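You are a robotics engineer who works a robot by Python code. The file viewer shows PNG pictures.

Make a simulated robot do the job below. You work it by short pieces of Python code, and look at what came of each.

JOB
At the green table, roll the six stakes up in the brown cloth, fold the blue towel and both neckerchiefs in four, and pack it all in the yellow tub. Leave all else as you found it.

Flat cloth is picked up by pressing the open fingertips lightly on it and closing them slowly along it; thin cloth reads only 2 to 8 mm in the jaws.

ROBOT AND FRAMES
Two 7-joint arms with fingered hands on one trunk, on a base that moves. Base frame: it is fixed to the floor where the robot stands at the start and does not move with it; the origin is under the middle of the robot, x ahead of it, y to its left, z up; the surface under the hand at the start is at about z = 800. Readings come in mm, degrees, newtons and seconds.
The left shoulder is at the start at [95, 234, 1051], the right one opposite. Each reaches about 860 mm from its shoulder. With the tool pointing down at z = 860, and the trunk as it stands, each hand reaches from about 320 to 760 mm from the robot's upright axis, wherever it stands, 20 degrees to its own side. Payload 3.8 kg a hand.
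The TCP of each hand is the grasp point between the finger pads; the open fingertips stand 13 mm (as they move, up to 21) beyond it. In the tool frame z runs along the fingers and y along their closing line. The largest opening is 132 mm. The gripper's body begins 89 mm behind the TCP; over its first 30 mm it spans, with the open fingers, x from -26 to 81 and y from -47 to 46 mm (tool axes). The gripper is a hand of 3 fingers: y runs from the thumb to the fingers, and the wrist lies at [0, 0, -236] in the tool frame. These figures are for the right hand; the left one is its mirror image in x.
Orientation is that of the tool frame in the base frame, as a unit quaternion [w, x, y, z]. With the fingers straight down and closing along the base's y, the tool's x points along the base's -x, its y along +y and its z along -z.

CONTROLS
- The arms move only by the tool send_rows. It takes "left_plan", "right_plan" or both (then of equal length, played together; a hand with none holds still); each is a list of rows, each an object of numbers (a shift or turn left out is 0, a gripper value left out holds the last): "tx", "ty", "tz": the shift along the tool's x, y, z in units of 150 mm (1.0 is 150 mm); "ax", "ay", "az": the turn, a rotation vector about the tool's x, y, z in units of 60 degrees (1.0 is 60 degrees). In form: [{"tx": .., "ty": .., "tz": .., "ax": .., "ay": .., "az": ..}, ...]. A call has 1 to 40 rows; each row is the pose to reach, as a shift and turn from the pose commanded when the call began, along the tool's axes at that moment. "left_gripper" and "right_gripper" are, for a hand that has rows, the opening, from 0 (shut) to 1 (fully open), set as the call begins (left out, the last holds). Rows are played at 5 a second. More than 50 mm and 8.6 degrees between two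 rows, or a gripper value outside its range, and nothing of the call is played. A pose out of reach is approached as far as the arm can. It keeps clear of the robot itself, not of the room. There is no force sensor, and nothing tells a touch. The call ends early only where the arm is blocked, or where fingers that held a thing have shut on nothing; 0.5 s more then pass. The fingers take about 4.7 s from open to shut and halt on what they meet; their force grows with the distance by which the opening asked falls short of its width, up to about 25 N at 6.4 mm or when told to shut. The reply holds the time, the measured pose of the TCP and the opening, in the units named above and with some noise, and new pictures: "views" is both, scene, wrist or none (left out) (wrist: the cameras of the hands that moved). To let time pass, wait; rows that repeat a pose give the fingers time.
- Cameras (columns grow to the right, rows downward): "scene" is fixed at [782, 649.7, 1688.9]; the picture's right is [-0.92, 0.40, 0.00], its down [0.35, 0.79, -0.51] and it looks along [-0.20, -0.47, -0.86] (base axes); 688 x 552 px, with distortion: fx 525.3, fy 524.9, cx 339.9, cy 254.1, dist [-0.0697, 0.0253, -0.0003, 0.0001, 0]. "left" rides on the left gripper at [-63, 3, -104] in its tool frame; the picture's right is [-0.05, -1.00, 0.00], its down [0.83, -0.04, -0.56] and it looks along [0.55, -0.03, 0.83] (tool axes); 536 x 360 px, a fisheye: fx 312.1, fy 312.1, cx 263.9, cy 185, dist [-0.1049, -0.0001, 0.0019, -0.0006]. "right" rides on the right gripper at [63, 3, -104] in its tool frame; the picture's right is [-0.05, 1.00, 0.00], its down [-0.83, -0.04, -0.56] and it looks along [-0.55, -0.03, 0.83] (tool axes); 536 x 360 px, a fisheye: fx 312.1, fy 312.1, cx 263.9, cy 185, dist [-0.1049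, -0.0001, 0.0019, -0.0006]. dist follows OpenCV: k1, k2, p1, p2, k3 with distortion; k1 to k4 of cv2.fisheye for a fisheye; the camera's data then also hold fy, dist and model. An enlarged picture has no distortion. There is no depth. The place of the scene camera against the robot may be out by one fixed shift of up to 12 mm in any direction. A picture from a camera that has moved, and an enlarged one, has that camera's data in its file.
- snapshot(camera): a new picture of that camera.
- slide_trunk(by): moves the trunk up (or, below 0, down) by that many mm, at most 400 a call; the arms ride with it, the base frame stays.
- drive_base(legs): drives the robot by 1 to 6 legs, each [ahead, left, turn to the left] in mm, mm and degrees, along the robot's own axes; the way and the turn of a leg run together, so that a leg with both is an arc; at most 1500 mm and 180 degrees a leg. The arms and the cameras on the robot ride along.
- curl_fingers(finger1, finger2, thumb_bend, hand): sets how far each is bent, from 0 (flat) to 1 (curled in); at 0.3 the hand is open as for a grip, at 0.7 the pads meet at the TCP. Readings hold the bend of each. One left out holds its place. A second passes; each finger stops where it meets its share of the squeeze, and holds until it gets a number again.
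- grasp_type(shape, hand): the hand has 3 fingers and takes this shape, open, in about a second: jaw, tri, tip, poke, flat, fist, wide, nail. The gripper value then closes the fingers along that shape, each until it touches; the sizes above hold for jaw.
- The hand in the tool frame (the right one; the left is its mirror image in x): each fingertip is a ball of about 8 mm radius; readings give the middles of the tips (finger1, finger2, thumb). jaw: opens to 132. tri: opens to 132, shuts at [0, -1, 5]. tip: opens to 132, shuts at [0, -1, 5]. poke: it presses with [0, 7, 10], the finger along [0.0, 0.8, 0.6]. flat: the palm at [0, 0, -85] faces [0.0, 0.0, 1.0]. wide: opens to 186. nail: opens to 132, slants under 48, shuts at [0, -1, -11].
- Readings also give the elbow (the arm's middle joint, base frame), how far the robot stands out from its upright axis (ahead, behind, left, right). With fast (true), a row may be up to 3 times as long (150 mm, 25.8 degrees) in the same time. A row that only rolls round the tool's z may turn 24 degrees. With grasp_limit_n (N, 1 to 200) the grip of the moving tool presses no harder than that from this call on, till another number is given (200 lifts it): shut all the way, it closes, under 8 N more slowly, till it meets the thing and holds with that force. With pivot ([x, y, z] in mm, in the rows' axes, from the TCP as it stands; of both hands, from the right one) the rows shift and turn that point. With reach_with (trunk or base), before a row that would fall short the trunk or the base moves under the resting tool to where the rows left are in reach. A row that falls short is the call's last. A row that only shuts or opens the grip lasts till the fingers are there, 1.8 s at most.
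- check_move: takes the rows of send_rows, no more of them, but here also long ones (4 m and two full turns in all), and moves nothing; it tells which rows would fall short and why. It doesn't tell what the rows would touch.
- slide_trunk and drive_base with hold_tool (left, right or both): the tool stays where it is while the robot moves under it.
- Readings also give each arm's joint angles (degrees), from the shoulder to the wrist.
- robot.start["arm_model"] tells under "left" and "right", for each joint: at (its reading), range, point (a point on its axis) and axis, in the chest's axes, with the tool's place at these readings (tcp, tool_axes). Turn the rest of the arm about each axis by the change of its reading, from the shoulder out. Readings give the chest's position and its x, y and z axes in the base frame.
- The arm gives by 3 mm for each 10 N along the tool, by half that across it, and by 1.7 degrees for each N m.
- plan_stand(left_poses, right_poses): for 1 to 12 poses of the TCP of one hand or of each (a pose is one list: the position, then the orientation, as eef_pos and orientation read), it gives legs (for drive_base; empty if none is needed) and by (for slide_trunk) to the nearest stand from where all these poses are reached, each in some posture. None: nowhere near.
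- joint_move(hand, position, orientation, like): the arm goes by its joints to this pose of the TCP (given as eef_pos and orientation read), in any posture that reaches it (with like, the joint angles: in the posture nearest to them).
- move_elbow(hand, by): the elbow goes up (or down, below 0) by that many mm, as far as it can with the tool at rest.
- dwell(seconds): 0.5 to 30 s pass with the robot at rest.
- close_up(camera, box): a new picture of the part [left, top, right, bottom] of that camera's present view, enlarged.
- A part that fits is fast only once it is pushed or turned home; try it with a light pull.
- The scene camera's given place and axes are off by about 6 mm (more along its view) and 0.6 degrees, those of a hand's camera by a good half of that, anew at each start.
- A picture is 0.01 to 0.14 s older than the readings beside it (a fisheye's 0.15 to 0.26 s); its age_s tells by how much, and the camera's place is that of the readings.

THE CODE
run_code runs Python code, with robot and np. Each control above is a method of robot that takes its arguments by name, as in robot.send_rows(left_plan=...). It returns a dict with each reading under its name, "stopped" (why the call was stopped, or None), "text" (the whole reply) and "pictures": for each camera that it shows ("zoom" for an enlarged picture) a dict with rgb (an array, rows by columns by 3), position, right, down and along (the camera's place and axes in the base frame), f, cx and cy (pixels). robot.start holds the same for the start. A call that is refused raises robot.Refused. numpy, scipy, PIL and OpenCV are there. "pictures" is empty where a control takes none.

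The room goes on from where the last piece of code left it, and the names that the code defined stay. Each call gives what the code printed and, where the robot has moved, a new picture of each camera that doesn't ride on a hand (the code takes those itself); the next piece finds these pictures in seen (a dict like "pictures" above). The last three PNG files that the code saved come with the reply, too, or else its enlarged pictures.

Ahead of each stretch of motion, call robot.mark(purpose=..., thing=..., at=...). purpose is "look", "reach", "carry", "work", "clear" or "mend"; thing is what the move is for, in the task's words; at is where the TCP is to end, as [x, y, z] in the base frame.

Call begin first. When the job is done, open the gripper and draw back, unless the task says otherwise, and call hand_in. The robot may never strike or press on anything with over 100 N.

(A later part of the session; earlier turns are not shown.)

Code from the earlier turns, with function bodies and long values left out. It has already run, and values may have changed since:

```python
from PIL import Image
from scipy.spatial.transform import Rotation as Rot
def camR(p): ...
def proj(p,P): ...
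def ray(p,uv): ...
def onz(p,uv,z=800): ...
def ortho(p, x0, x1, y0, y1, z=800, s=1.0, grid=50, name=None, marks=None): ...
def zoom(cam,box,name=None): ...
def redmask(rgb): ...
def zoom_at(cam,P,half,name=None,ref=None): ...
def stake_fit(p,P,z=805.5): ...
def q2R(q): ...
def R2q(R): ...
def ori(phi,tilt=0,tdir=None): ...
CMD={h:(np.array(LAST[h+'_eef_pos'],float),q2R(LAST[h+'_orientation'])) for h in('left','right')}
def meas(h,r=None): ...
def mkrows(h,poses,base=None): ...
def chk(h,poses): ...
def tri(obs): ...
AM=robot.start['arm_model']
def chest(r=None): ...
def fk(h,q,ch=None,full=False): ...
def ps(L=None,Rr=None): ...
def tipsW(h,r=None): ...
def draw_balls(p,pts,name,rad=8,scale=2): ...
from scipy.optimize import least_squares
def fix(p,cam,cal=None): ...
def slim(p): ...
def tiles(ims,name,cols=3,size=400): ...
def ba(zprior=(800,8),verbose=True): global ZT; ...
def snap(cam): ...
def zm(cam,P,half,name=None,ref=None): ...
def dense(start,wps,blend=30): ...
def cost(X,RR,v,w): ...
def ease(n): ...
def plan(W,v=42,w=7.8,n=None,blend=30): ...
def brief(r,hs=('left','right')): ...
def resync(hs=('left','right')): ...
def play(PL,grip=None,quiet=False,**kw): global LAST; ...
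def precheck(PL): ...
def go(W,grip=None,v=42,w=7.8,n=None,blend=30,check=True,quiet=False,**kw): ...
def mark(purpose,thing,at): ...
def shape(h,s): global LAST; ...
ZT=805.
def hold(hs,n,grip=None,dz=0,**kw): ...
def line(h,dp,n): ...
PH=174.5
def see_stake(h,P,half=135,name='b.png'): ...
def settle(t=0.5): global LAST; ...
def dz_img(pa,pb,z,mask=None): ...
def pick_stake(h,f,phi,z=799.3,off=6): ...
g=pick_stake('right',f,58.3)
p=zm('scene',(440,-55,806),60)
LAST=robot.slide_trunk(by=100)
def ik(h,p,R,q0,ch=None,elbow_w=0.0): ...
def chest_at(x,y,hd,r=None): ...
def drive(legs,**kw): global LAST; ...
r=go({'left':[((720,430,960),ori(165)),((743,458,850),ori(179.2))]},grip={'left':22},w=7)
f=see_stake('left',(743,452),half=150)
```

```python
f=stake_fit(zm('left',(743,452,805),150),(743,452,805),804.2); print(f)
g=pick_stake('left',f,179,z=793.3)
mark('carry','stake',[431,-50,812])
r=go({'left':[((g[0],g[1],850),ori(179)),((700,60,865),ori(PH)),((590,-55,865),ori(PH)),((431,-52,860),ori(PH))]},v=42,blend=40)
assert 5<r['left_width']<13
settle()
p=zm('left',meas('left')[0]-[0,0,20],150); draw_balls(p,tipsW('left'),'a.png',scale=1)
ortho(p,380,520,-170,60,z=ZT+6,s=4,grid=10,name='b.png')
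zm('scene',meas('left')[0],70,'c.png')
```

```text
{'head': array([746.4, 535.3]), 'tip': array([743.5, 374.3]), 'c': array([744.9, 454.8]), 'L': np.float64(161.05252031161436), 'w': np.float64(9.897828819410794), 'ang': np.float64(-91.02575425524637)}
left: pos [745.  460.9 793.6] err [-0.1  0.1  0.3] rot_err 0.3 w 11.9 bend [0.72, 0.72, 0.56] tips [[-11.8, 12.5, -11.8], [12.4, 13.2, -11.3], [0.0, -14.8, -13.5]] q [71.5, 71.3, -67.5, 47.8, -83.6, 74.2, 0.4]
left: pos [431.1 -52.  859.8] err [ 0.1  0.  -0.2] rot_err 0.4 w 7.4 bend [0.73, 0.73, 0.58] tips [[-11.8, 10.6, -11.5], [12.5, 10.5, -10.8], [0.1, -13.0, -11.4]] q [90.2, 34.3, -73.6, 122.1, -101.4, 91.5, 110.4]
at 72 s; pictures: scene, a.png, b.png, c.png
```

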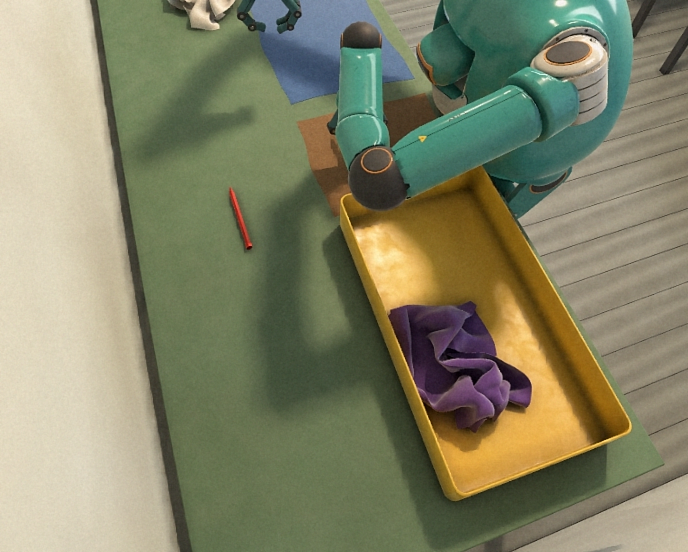

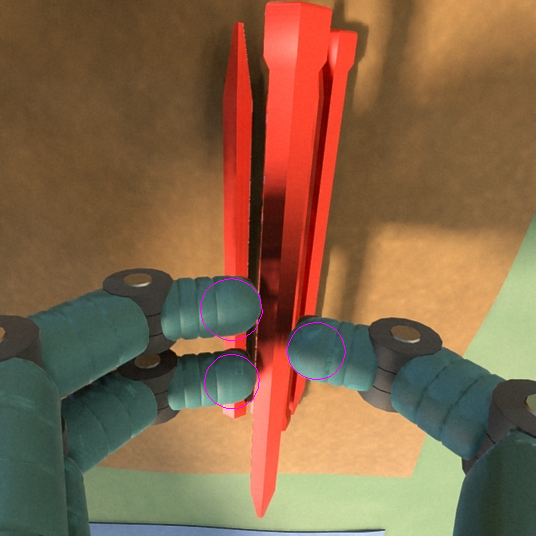

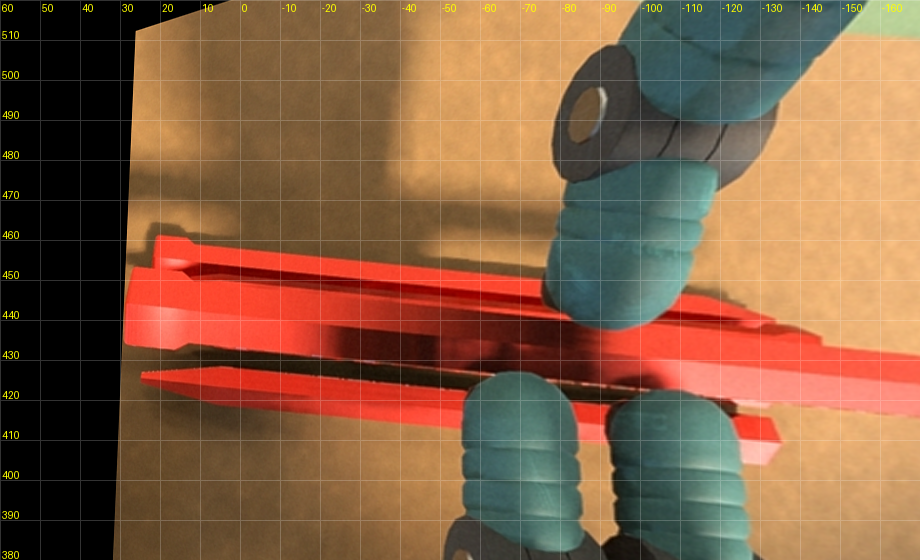

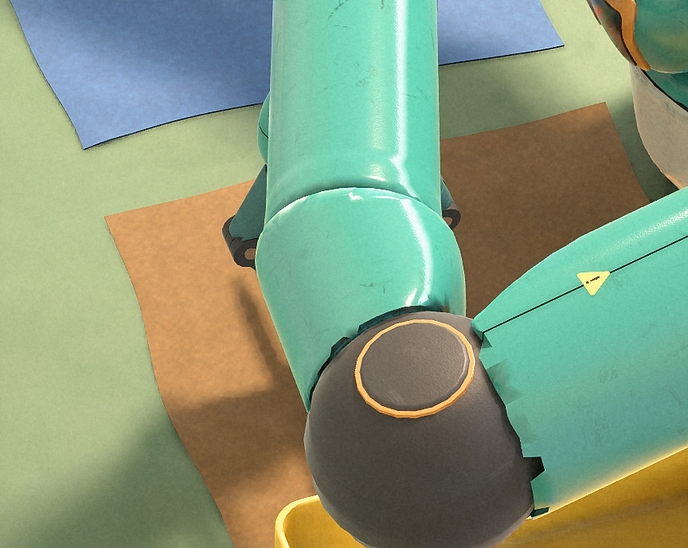

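```python
r=go({'left':[((426,-50,840),ori(PH-0.3)),((426,-50,817.5),ori(PH-0.3))]},v=22,quiet=True)
mark('clear','stake',[426,-50,860])
r=hold(['left'],2,{'left':22},quiet=True)
mark('reach','stake',[726,10,795])
r=go({'left':[((426,-50,862),ori(PH)),((600,-40,868),ori(176)),((725,11,865),ori(177)),((725,11,848),ori(177))]})
settle()
pz=zm('left',(725,5,805),150)
for z in (809.5,804.2): f=stake_fit(pz,(725,5,805),z); print(z,f)
p=zm('scene',(440,-55,806),60); ortho(p,380,520,-170,60,z=ZT+6,s=4,grid=10,name='c.png')
```

```text
left: pos [726.1  10.6 848.4] err [ 1.1 -0.4  0.4] rot_err 0.2 w 19.6 bend [0.69, 0.69, 0.53] tips [[-12.7, 19.3, -10.6], [11.8, 18.4, -11.0], [-0.2, -19.8, -12.1]] q [92.2, 37.6, -70.5, 65.0, -96.2, 85.5, 53.5]
809.5 {'head': array([730.6,  83. ]), 'tip': array([720.4, -72.5]), 'c': array([725.5,   5.3]), 'L': np.float64(155.81196756958212), 'w': np.float64(6.321845367243897), 'ang': np.float64(-93.76684763185672)}
804.2 {'head': array([730.8,  83.4]), 'tip': array([720.2, -77.9]), 'c': array([725.5,   2.8]), 'L': np.float64(161.631160553348), 'w': np.float64(6.5579507112644), 'ang': np.float64(-93.76684763185672)}
at 78 s; pictures: scene, c.png
```

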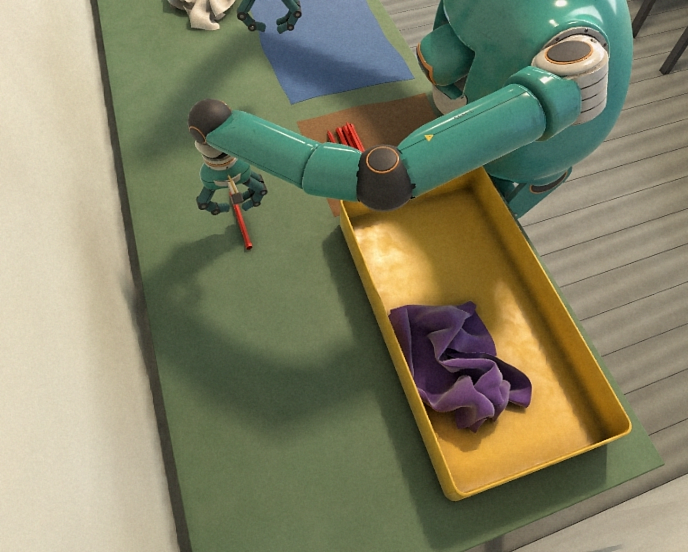

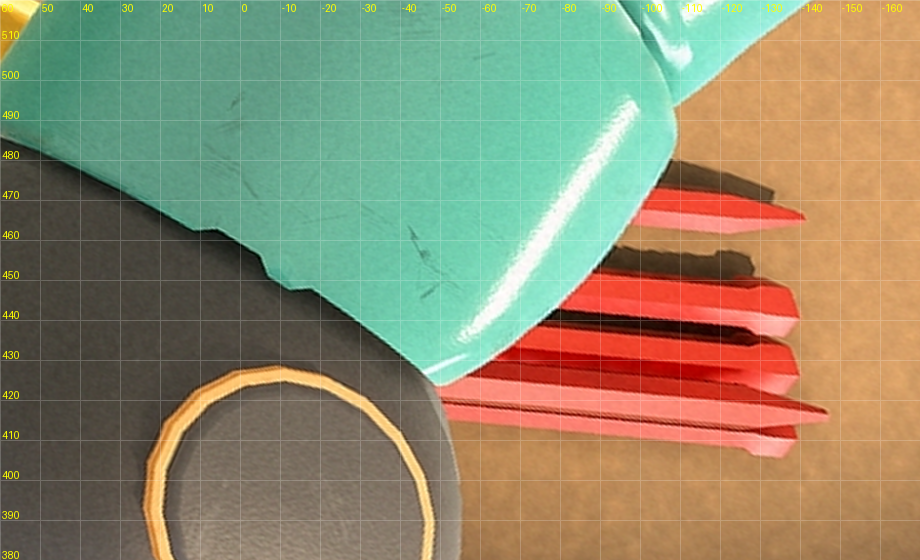

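```python
f=stake_fit(pz,(725,5,805),805.2)
g=pick_stake('left',f,176.4,z=794)
mark('carry','stake',[438,-50,818])
r=go({'left':[((g[0],g[1],848),ori(176.4)),((438,-50,855),ori(PH)),((438,-50,838),ori(PH))]},v=36,blend=22)
assert 5<r['left_width']<13
settle()
p=zm('left',meas('left')[0]-[0,0,10],170); draw_balls(p,tipsW('left'),'a.png',scale=1)
ortho(p,380,520,-170,60,z=806,s=4,grid=10,name='b.png')
```

```text
left: pos [726.4   8.5 794.6] err [ 0.5 -0.7  0.6] rot_err 0.3 w 12.2 bend [0.72, 0.72, 0.56] tips [[-12.1, 12.2, -11.1], [12.1, 13.2, -11.1], [0.3, -15.0, -13.5]] q [88.5, 34.2, -72.3, 60.6, -98.6, 80.5, 51.3]
left: pos [650.3  -6.1 850.2] err [-75.6 -15.3  56.2] rot_err 0.3 w 0.0 bend [0.76, 0.75, 0.87] tips [[-12.6, 4.8, -11.2], [12.0, 5.8, -10.5], [-0.1, -7.8, -12.0]] q [90.1, 42.1, -70.9, 86.5, -97.7, 86.1, 69.2]
STOPPED: stopped in row 5 (left hand): the held thing left the tool; the commanded pose is now the measured one
clock: 82.0
left_eef_pos: [650.3, -6.1, 850.2]
left_orientation: [-0.001, -0.683, 0.73, -0.002]
left_width: 0.0
left_shape: nail
left_bend: [0.76, 0.75, 0.87]
left_fingertips: [[-12.6, 4.8, -11.2], [12.0, 5.8, -10.5], [-0.1, -7.8, -12.0]]
left_joint angles: [90.1, 42.1, -70.9, 86.5, -97.7, 86.1, 69.2]
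left_elbow: [536.0, 270.1, 1109.0]
right_eef_pos: [523.0, -305.5, 980.0]
right_orientation: [0.003, -0.603, 0.797, 0.0]
right_width: 20.9
right_shape: nail
right_bend: [0.69, 0.69, 0.52]
right_fingertips: [[11.6, 18.2, -10.7], [-11.4, 19.8, -10.5], [0.5, -20.3, -11.6]]
right_joint angles: [82.0, 
Traceback (most recent call last):
  File "code31", line 5, in <module>
    r=go({'left':[((g[0],g[1],848),ori(176.4)),((438,-50,855),ori(PH)),((438,-50,838),ori(PH))]},v=36,blend=22)
  File "code12", line 62, in go
    return play(PL,grip,quiet,**kw)
  File "code12", line 47, in play
    brief(r,PL.keys()); print(r['text'][:600]); resync(PL.keys()); raise RuntimeError('stopped: '+str(r['stopped']))
                                                                   ^^^^^^^^^^^^^^^^^^^^^^^^^^^^^^^^^^^^^^^^^^^^^^^^^
RuntimeError: stopped: stopped in row 5 (left hand): the held thing left the tool; the commanded pose is now the measured one
at 82 s; pictures: scene
```

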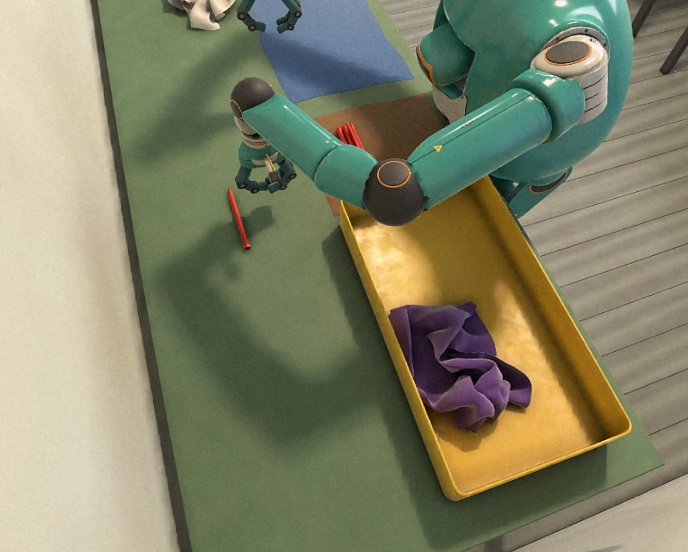

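```python
p=zm('scene',(725,5,806),55); fs=stake_fit(p,(725,5,806),809.5); print(fs)
mark('mend','stake',[728,9,795])
r=go({'left':[((728,10,850),ori(177)),((728,10,838),ori(177))]},grip={'left':22},v=25)
settle()
pz=zm('left',(728,5,805),165)
f=stake_fit(pz,(728,5,805),805.2); print(f)
ortho(pz,660,790,-100,100,z=805.2,s=5,grid=10,name='b.png',marks=[f['head'],f['tip'],meas('left')[0]])
```

```text
{'head': array([733.2,  86.6]), 'tip': array([724.5, -77.6]), 'c': array([728.9,   4.5]), 'L': np.float64(164.4018938499661), 'w': np.float64(10.233147522556443), 'ang': np.float64(-93.05129972344486)}
left: pos [728.    9.7 838. ] err [ 0.  -0.3  0. ] rot_err 0.3 w 20.3 bend [0.69, 0.69, 0.52] tips [[-11.9, 18.9, -11.6], [12.7, 18.7, -9.9], [-0.2, -20.2, -11.9]] q [91.5, 36.8, -70.9, 64.1, -97.0, 84.4, 52.9]
{'head': array([733.5,  83.4]), 'tip': array([722.5, -77.1]), 'c': array([728. ,   3.1]), 'L': np.float64(160.8536679723339), 'w': np.float64(9.720920048485105), 'ang': np.float64(-93.94010166495603)}
at 84 s; pictures: scene, b.png
```

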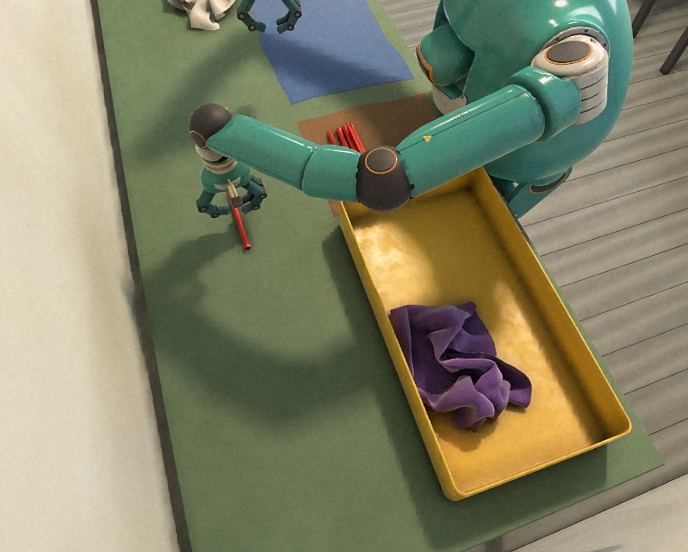

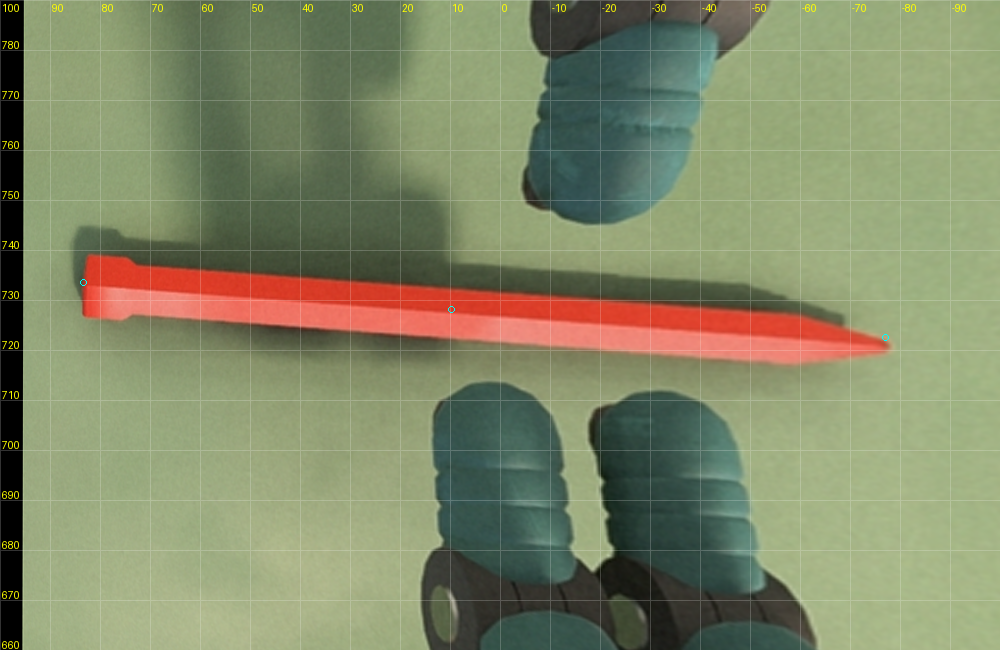

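```python
r=go({'left':[((726.6,9.5,815),ori(176.1)),((726.6,9.5,794.3),ori(176.1))]},v=22,quiet=True)
p0,R0=CMD['left']
r=play({'left':[(p0+[0,0,d],R0) for d in (0,0,0,0,0.8,1.6,2.4,3.2)]},{'left':0},grasp_limit_n=5)
assert 5<r['left_width']<13
mark('carry','stake',[438,-50,818])
p0,R0=CMD['left']
r=play({'left':[(p0+[0,0,d],R0) for d in (3,9,17)]})
assert 5<r['left_width']<13
r=go({'left':[((715,6,850),ori(176.4)),((438,-50,855),ori(PH)),((438,-50,838),ori(PH))]},v=36,blend=22)
settle()
p=zm('left',meas('left')[0]-[0,0,10],170); draw_balls(p,tipsW('left'),'a.png',scale=1)
ortho(p,380,520,-170,60,z=806,s=4,grid=10,name='b.png')
```

```text
left: pos [726.7   9.1 797.8] err [ 0.1 -0.4  0.3] rot_err 0.3 w 10.4 bend [0.73, 0.73, 0.57] tips [[-11.8, 12.0, -12.2], [11.9, 11.8, -10.8], [-0.2, -14.4, -12.8]] q [88.6, 34.7, -72.2, 61.4, -98.8, 80.7, 51.4]
left: pos [726.6  10.1 814.7] err [0.  0.6 0.2] rot_err 0.2 w 7.6 bend [0.73, 0.73, 0.57] tips [[-12.1, 10.9, -10.6], [11.8, 11.1, -11.4], [-0.4, -13.4, -11.7]] q [89.8, 35.8, -71.7, 63.1, -98.0, 82.2, 52.1]
left: pos [437.7 -50.  837.6] err [-0.3  0.  -0.4] rot_err 0.3 w 7.4 bend [0.73, 0.73, 0.57] tips [[-12.1, 10.9, -10.6], [11.8, 11.1, -11.4], [-0.4, -13.4, -11.7]] q [87.4, 34.0, -74.8, 120.4, -104.7, 91.1, 108.6]
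at 92 s; pictures: scene, a.png, b.png
```

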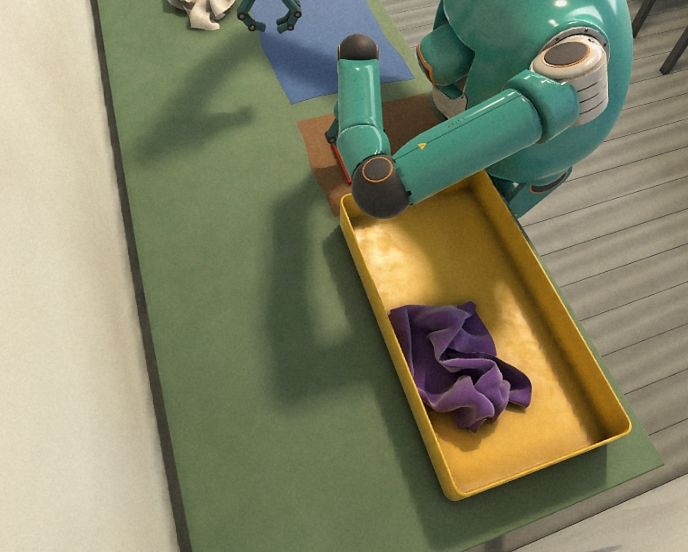

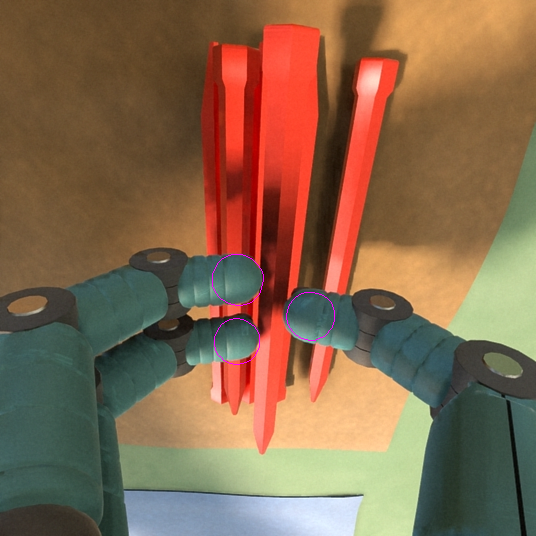

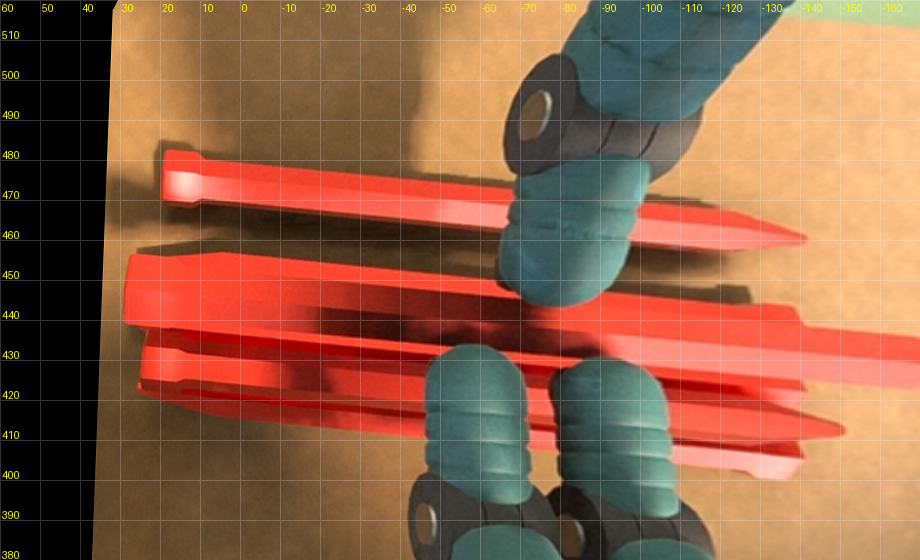

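```python
r=go({'left':[((437.8,-50,816.5),ori(PH-0.3))]},v=14,quiet=True)
mark('clear','stake',[470,10,900])
r=hold(['left'],2,{'left':22},quiet=True)
r=go({'left':[((437.8,-50,860),ori(PH)),((480,-20,960),ori(PH))]})
# reach study for the rolling strokes (nothing moves)
def study(st,cases):
    ch=chest_at(*st); out=[]
    for h,P,R in cases:
        q0=[90,50,-65,100,-90,90,70] if h=='left' else [90,50,-65,100,90,-90,-70]
        q,e=ik(h,np.array(P,float),R,q0,ch); out.append(f"{e:.0f}/{q[3]:.0f}/{q[5]:.0f}")
    print(st,out)
cases=[]
for x in (520,440,360,280):
    for t in (-45,0,45): cases.append(('left',(x,10,825),ori(PH,t,-5.5)))
print([(c[1][0]) for c in cases])
for st in [(0,-20,-5.5),(-40,-20,-5.5),(-80,-20,-5.5),(-120,-20,-5.5),(40,-20,-5.5)]: study(st,cases)
settle()
p=snap('left'); draw_balls(p,tipsW('left'),'a.png')
```

```text
left: pos [480.2 -19.4 960.6] err [0.2 0.6 0.6] rot_err 0.2 w 20.7 bend [0.69, 0.69, 0.52] tips [[-12.6, 18.5, -10.9], [12.6, 20.2, -11.1], [0.0, -20.1, -12.1]] q [96.9, 44.4, -62.3, 120.9, -86.8, 97.9, 101.5]
[520, 520, 520, 440, 440, 440, 360, 360, 360, 280, 280, 280]
(0, -20, -5.5) ['26/11/111', '0/86/85', '0/119/86', '0/47/113', '0/106/86', '0/131/97', '0/77/105', '0/121/89', '0/140/110', '0/97/97', '0/134/94', '6/142/110']
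(-40, -20, -5.5) ['49/11/107', '0/75/84', '0/111/80', '3/12/113', '0/97/85', '0/125/91', '0/64/110', '0/114/87', '0/136/103', '0/88/101', '0/128/91', '0/142/101']
(-80, -20, -5.5) ['72/11/102', '0/61/83', '0/103/74', '26/11/111', '0/86/85', '0/119/86', '0/47/113', '0/106/86', '0/131/97', '0/77/105', '0/121/89', '0/140/110']
(-120, -20, -5.5) ['94/11/97', '0/41/83', '0/95/68', '49/11/107', '0/75/84', '0/111/80', '3/12/113', '0/97/85', '0/125/91', '0/64/110', '0/114/87', '0/136/103']
(40, -20, -5.5) ['3/12/113', '0/97/85', '0/125/91', '0/64/110', '0/114/87', '0/136/103', '0/88/101', '0/128/91', '0/142/101', '0/105/92', '0/139/97', '16/142/113']
at 97 s; pictures: scene, a.png
```

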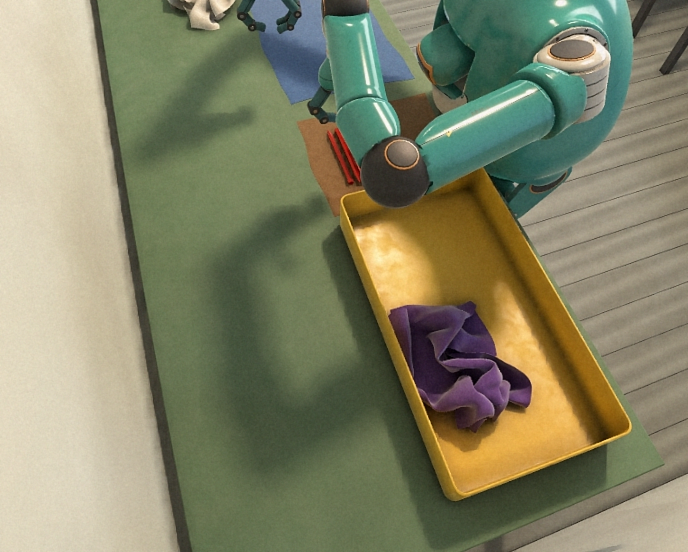

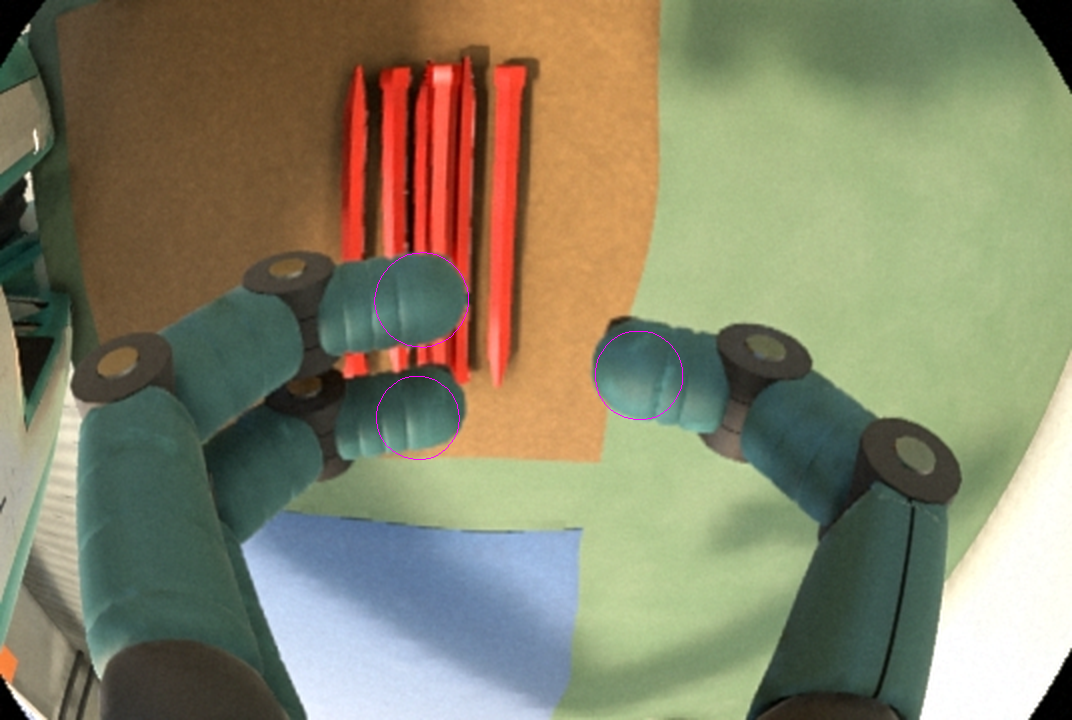

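```python
def drive_to(x,y,hd,**kw):
    x0,y0,h0=LAST['robot x, y, heading']; t=hd-h0; a=np.radians(h0+t/2); d=np.array([x-x0,y-y0])
    k=1 if abs(t)<1e-3 else np.radians(t/2)/np.sin(np.radians(t/2))
    drive([[float(k*(d[0]*np.cos(a)+d[1]*np.sin(a))),float(k*(-d[0]*np.sin(a)+d[1]*np.cos(a))),float(t)]],**kw)
mark('reach','brown cloth',[515,-60,820])
drive_to(-30,-11,-5.5)
shape('left','jaw'); shape('right','jaw')
r=go({'left':[((505,46,935),ori(PH)),((512,46,880),ori(PH))],'right':[((490,-165,935),ori(PH)),((492,-165,880),ori(PH))]},grip={'left':42,'right':42},n=14)
settle(); brief(LAST)
pl=snap('left'); pr=snap('right')
ortho(pl,340,600,-260,130,z=802,s=3,grid=10,name='a.png',marks=list(tipsW('left')))
ortho(pr,340,600,-260,130,z=805,s=3,grid=10,name='b.png',marks=list(tipsW('right')))
zm('scene',(470,-60,830),95,'c.png')
```

```text
base [-34.7, -10.8, -5.4] None 98.5
left: pos [327.4  -3.5 959.8] err [0. 0. 0.] rot_err 0.0 w 20.7 bend [0.69, 0.69, 0.52] tips [[-12.6, 18.5, -10.9], [12.6, 20.2, -11.1], [0.0, -20.1, -12.1]] q [96.9, 44.3, -62.4, 120.9, -86.9, 97.8, 101.5]
right: pos [ 393.3 -284.3  979.5] err [0. 0. 0.] rot_err 0.0 w 20.9 bend [0.69, 0.69, 0.52] tips [[11.6, 18.2, -10.7], [-11.4, 19.8, -10.5], [0.5, -20.3, -11.6]] q [82.0, 68.9, -47.3, 111.7, 93.1, -102.3, -113.4]
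left: pos [326.4  -3.6 959.9] err [-1.  -0.1  0.1] rot_err 0.1 w 130.1 bend [0.32, 0.32, 0.32] tips [[-11.4, 69.6, 6.1], [11.3, 70.0, 6.1], [0.3, -71.9, 4.9]] q [96.9, 44.3, -62.4, 120.9, -86.9, 97.8, 101.5]
right: pos [ 392.3 -284.6  979.9] err [-1.  -0.3  0.4] rot_err 0.1 w 125.3 bend [0.32, 0.32, 0.33] tips [[11.7, 71.2, 5.9], [-12.2, 70.5, 5.7], [-0.6, -72.8, 4.9]] q [82.0, 68.9, -47.3, 111.7, 93.1, -102.3, -113.4]
left: pos [511.1  46.1 880. ] err [-0.9  0.1  0. ] rot_err 0.2 w 42.8 bend [0.57, 0.57, 0.57] tips [[-11.7, 29.3, 5.0], [12.1, 28.7, 5.3], [-0.2, -30.0, 4.5]] q [90.4, 44.3, -66.7, 85.1, -96.9, 90.5, 59.1]
right: pos [ 491.1 -165.4  880.2] err [-0.9 -0.4  0.2] rot_err 0.2 w 42.5 bend [0.57, 0.57, 0.57] tips [[11.8, 28.6, 4.5], [-12.6, 29.4, 5.2], [0.3, -29.7, 3.3]] q [87.8, 41.8, -61.9, 84.4, 79.7, -93.6, -120.7]
left: pos [511.   45.9 880. ] err [-1.  -0.1  0. ] rot_err 0.2 w 42.8 bend [0.57, 0.57, 0.57] tips [[-11.7, 29.3, 5.0], [12.1, 28.7, 5.3], [-0.2, -30.0, 4.5]] q [90.4, 44.3, -66.7, 85.1, -96.9, 90.4, 59.1]
right: pos [ 491.1 -165.3  880.5] err [-0.9 -0.3  0.5] rot_err 0.2 w 42.5 bend [0.57, 0.57, 0.57] tips [[11.8, 28.6, 4.5], [-12.6, 29.4, 5.2], [0.3, -29.7, 3.3]] q [87.8, 41.8, -61.9, 84.4, 79.7, -93.6, -120.6]
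at 104 s; pictures: scene, a.png, b.png, c.png
```

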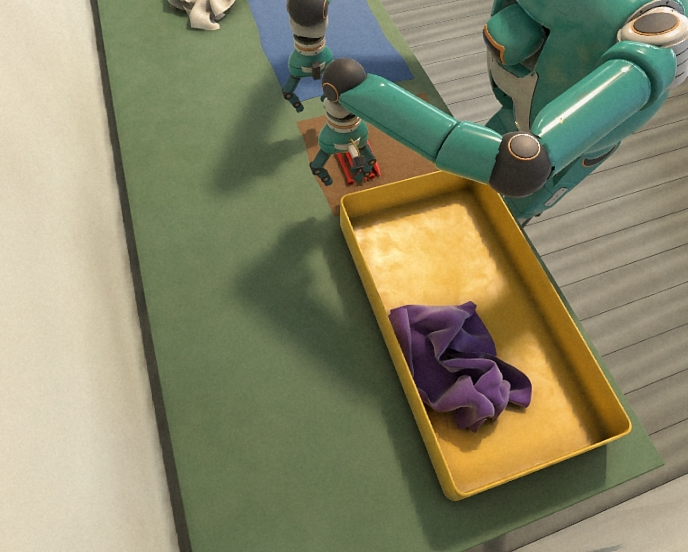

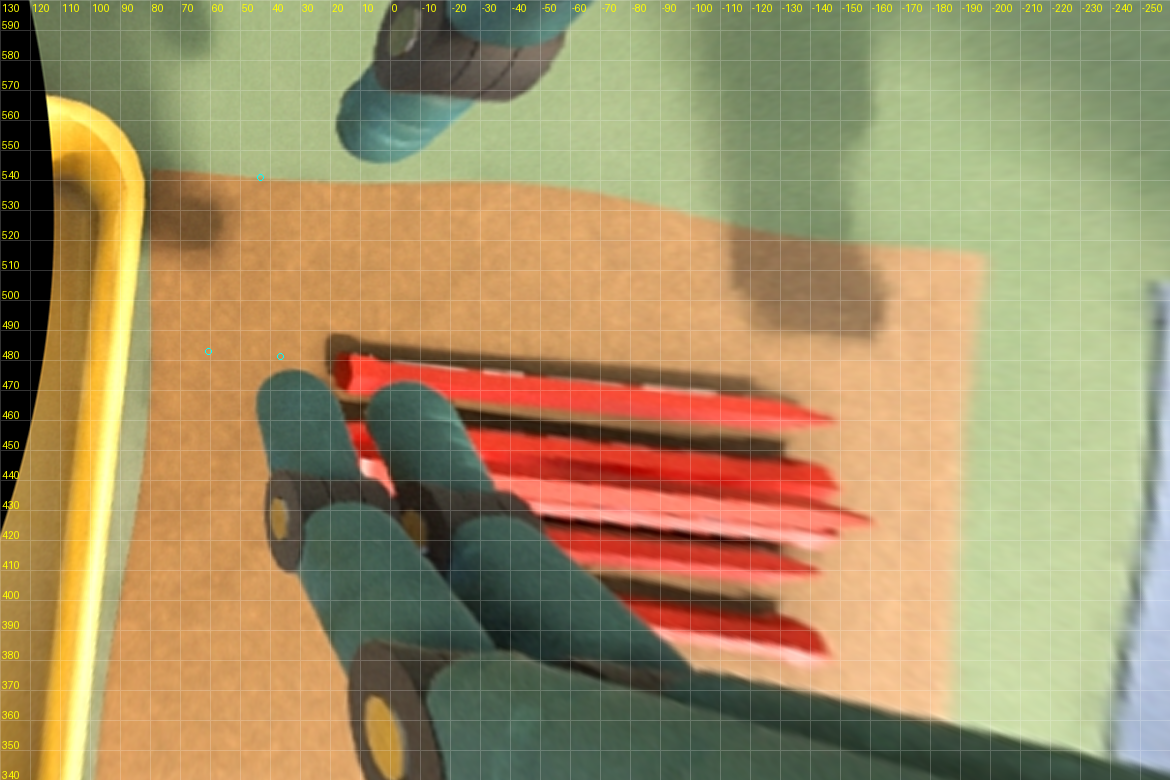

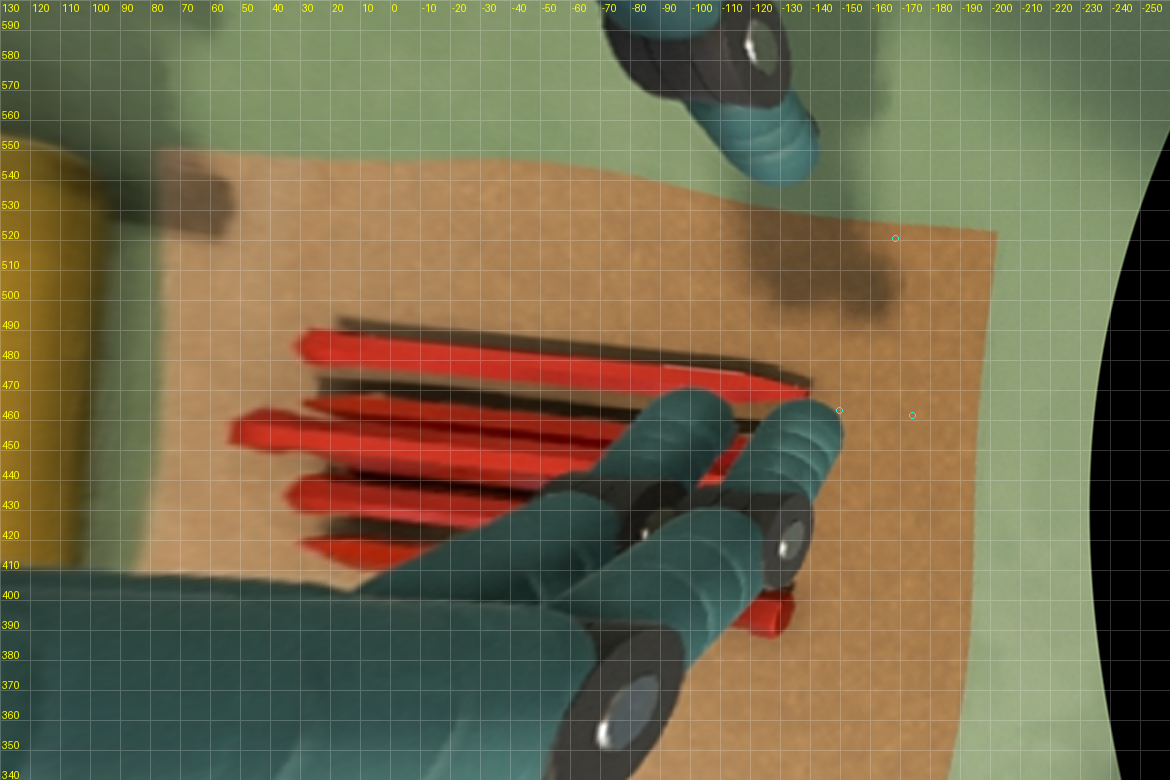

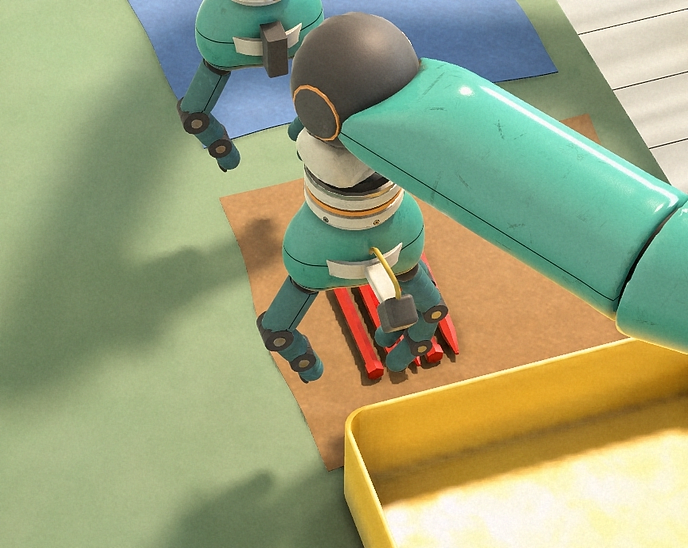

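```python
U=np.array([np.cos(np.radians(-5.5)),np.sin(np.radians(-5.5)),0]); V=np.array([-U[1],U[0],0]); Z=np.array([0,0,1.])
r=go({'left':[((506,48,840),ori(PH)),((506,48,811),ori(PH))],'right':[((491,-170,843),ori(PH)),((491,-170,814.5),ori(PH))]},v=22)
settle()
def pair(name,half=110,dz=0):
    ims=[draw_balls(zm(h,tipsW(h).mean(0)+[0,0,dz],half),[],None,scale=1) for h in('left','right')]
    W=Image.new('RGB',(1072,536)); W.paste(ims[0],(0,0)); W.paste(ims[1],(536,0)); W.save(name)
pair('a.png')
r=play({h:line(h,-U*17,8) for h in('left','right')},{'left':0,'right':0},grasp_limit_n=200)
settle(); brief(LAST); pair('b.png')
zm('scene',(490,-60,820),85,'c.png')
```

```text
left: pos [504.9  47.9 813. ] err [-1.1 -0.1  2. ] rot_err 0.1 w 43.0 bend [0.57, 0.57, 0.57] tips [[-11.7, 29.3, 5.0], [12.1, 28.7, 5.3], [-0.2, -30.0, 4.5]] q [84.8, 42.2, -69.6, 83.6, -101.6, 84.4, 58.7]
right: pos [ 489.7 -170.3  816.6] err [-1.3 -0.3  2.1] rot_err 0.3 w 42.8 bend [0.58, 0.58, 0.57] tips [[11.8, 28.6, 4.5], [-12.6, 29.4, 5.2], [0.3, -29.7, 3.3]] q [82.4, 40.0, -64.3, 82.0, 75.0, -87.9, -122.4]
left: pos [488.1  48.8 813.4] err [-1.  -0.8  2.4] rot_err 0.2 w 0.0 bend [0.7, 0.7, 0.7] tips [[-11.8, 6.9, 6.1], [13.0, 7.1, 6.1], [0.1, -7.3, 4.0]] q [83.9, 43.9, -69.6, 88.6, -102.2, 84.6, 61.9]
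right: pos [ 473.7 -167.6  818.1] err [-0.4  0.8  3.6] rot_err 0.5 w 0.0 bend [0.71, 0.71, 0.7] tips [[11.7, 3.5, 5.8], [-11.2, 4.8, 5.8], [0.3, -8.2, 5.5]] q [82.2, 41.8, -65.4, 86.9, 75.5, -87.4, -119.2]
left: pos [488.4  48.5 813.6] err [-0.7 -1.1  2.6] rot_err 0.2 w 0.0 bend [0.71, 0.71, 0.7] tips [[-11.9, 4.2, 6.2], [11.8, 5.3, 6.4], [0.0, -5.9, 5.1]] q [84.0, 43.8, -69.6, 88.6, -102.1, 84.6, 61.9]
right: pos [ 473.6 -167.1  817.4] err [-0.5  1.3  2.9] rot_err 0.5 w 0.0 bend [0.71, 0.71, 0.7] tips [[12.7, 4.5, 5.2], [-11.6, 3.8, 5.9], [-0.2, -6.8, 4.5]] q [82.2, 41.8, -65.4, 86.9, 75.5, -87.4, -119.2]
at 110 s; pictures: scene, a.png, b.png, c.png
```

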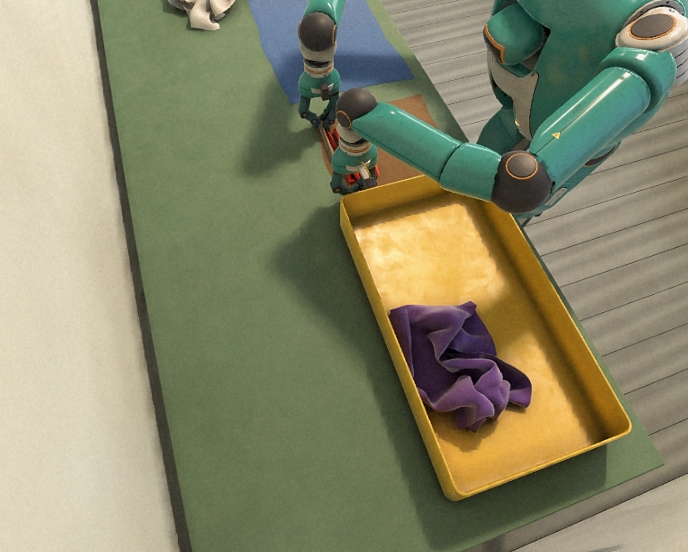

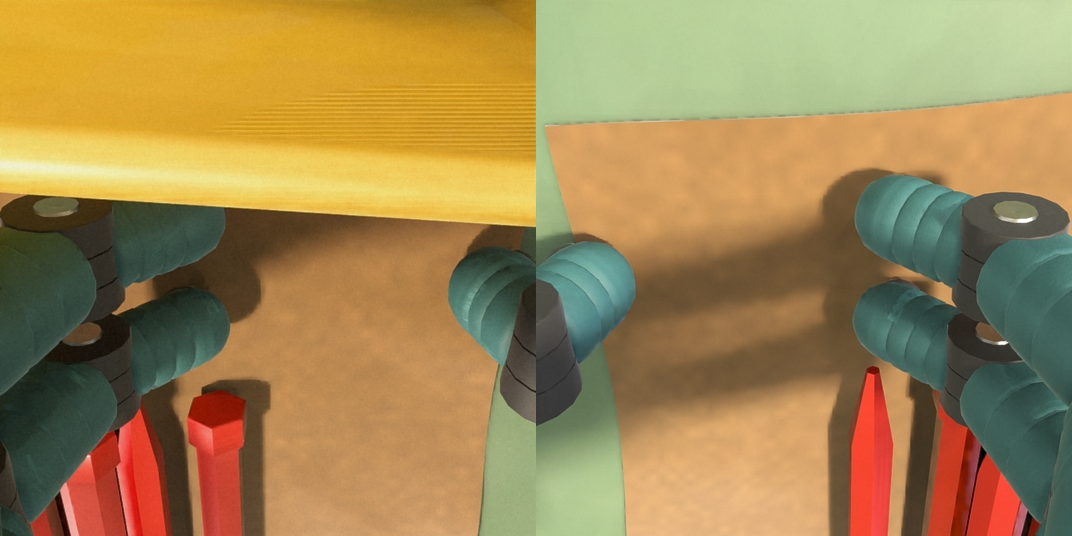

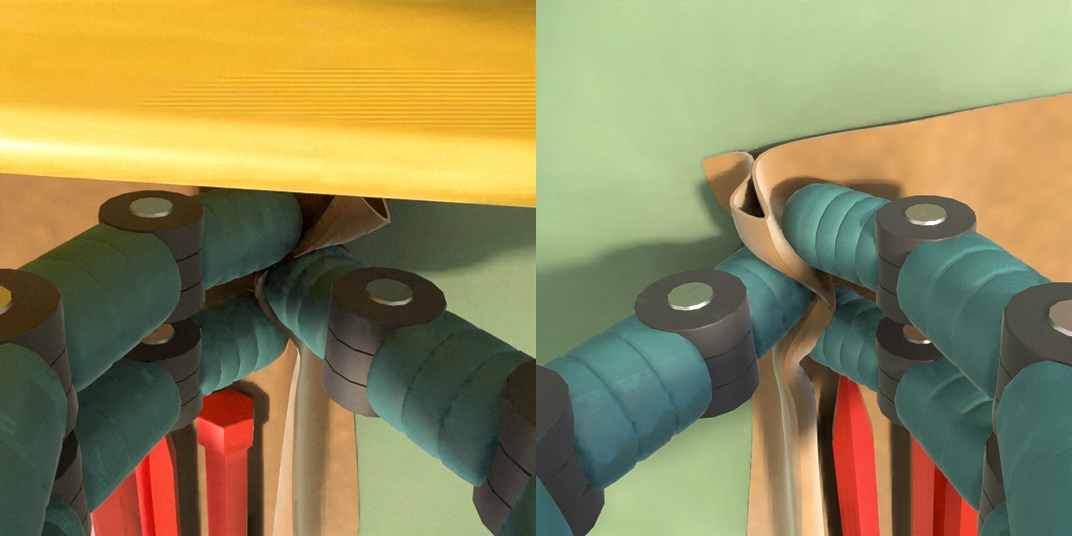

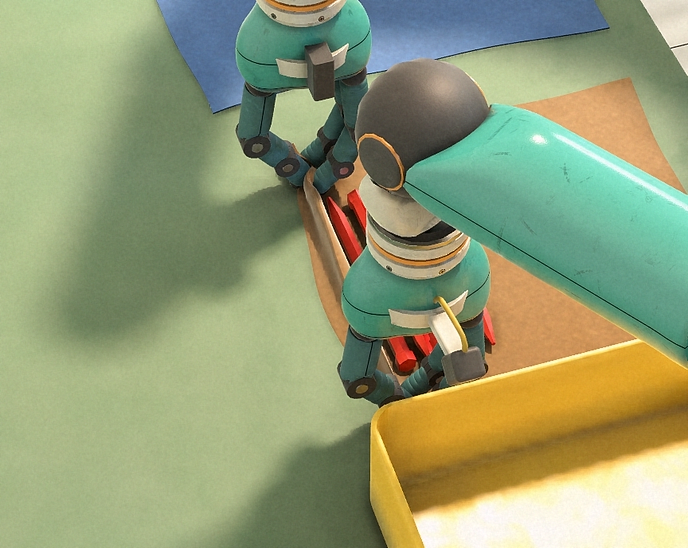

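```python
mark('work','brown cloth',[420,-55,850])
def tl(t): return ori(PH,t,-5.5)
PL0={h:CMD[h][0].copy() for h in('left','right')}
SG={'left':1,'right':-1}
r=go({h:[(PL0[h]+Z*30-U*5+V*SG[h]*1,tl(5)),(PL0[h]+Z*42-U*55+V*SG[h]*2,tl(22))] for h in SG},v=14,w=4)
settle(); pair('b.png',half=150,dz=-15)
zm('scene',(430,-60,820),85,'c.png')
```

```text
left: pos [432.9  54.8 853.9] err [-1.6 -2.1  0.9] rot_err 0.4 w 0.0 bend [0.71, 0.71, 0.7] tips [[-11.9, 4.2, 6.2], [11.8, 5.3, 6.4], [0.3, -3.7, 4.2]] q [82.5, 54.0, -72.1, 123.8, -125.1, 85.2, 88.9]
right: pos [ 418.1 -163.1  857. ] err [-1.   2.   0.5] rot_err 0.4 w 0.0 bend [0.71, 0.71, 0.7] tips [[12.7, 4.5, 5.2], [-11.6, 3.8, 5.9], [-0.2, -6.8, 4.5]] q [79.3, 51.6, -67.1, 122.2, 53.8, -88.7, -94.1]
at 112 s; pictures: scene, b.png, c.png
```

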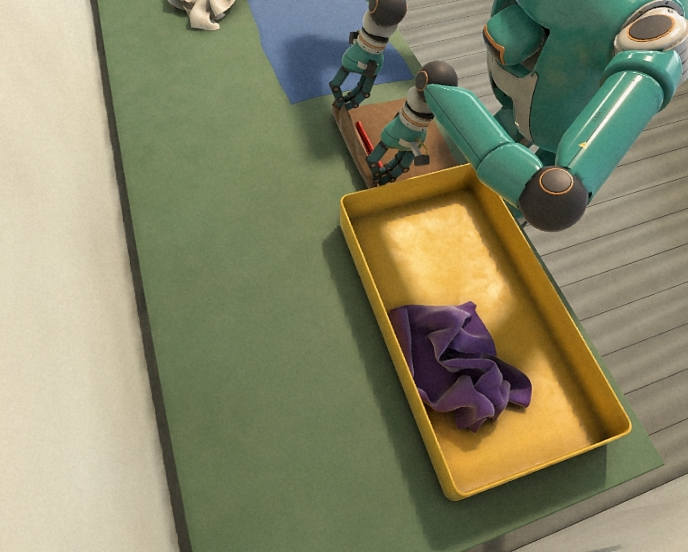

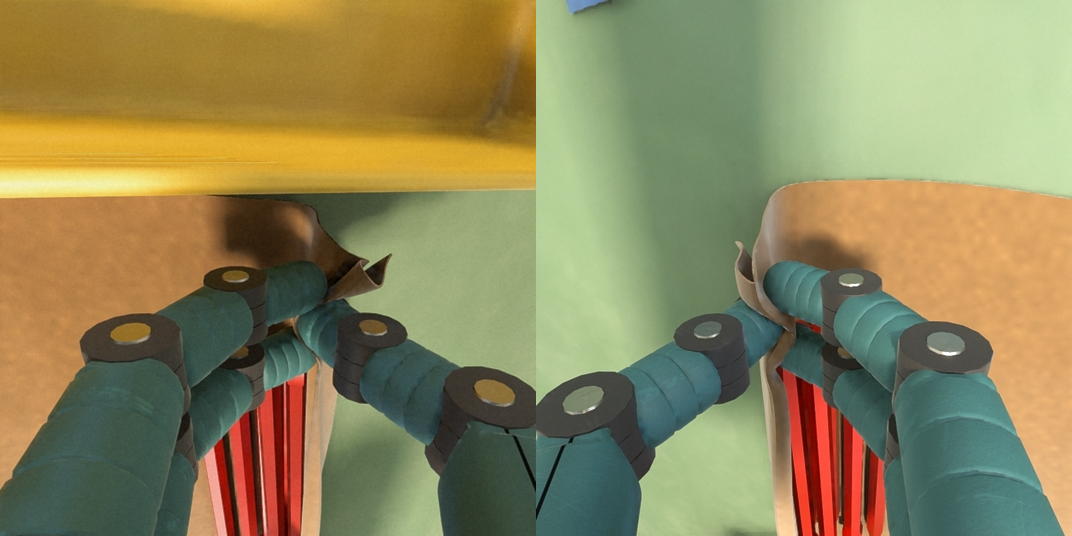

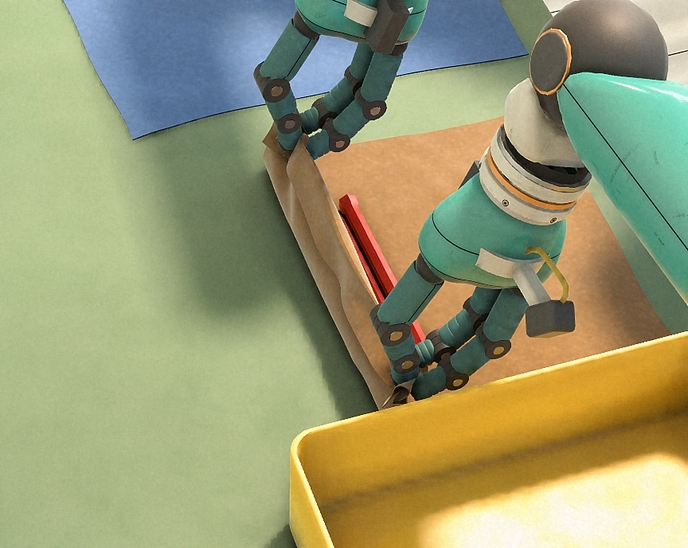

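```python
pl=snap('left'); pr=snap('right')
ortho(pr,200,500,-260,130,z=809,s=3,grid=10,name='a.png',marks=list(tipsW('right')))
ortho(zm('scene',(380,-50,806),95),200,500,-260,130,z=809,s=3,grid=10,name='b.png')
Image.fromarray(pr['rgb']).resize((1072,720),Image.LANCZOS).save('c.png')
```

```text
at 112 s; pictures: a.png, b.png, c.png
```

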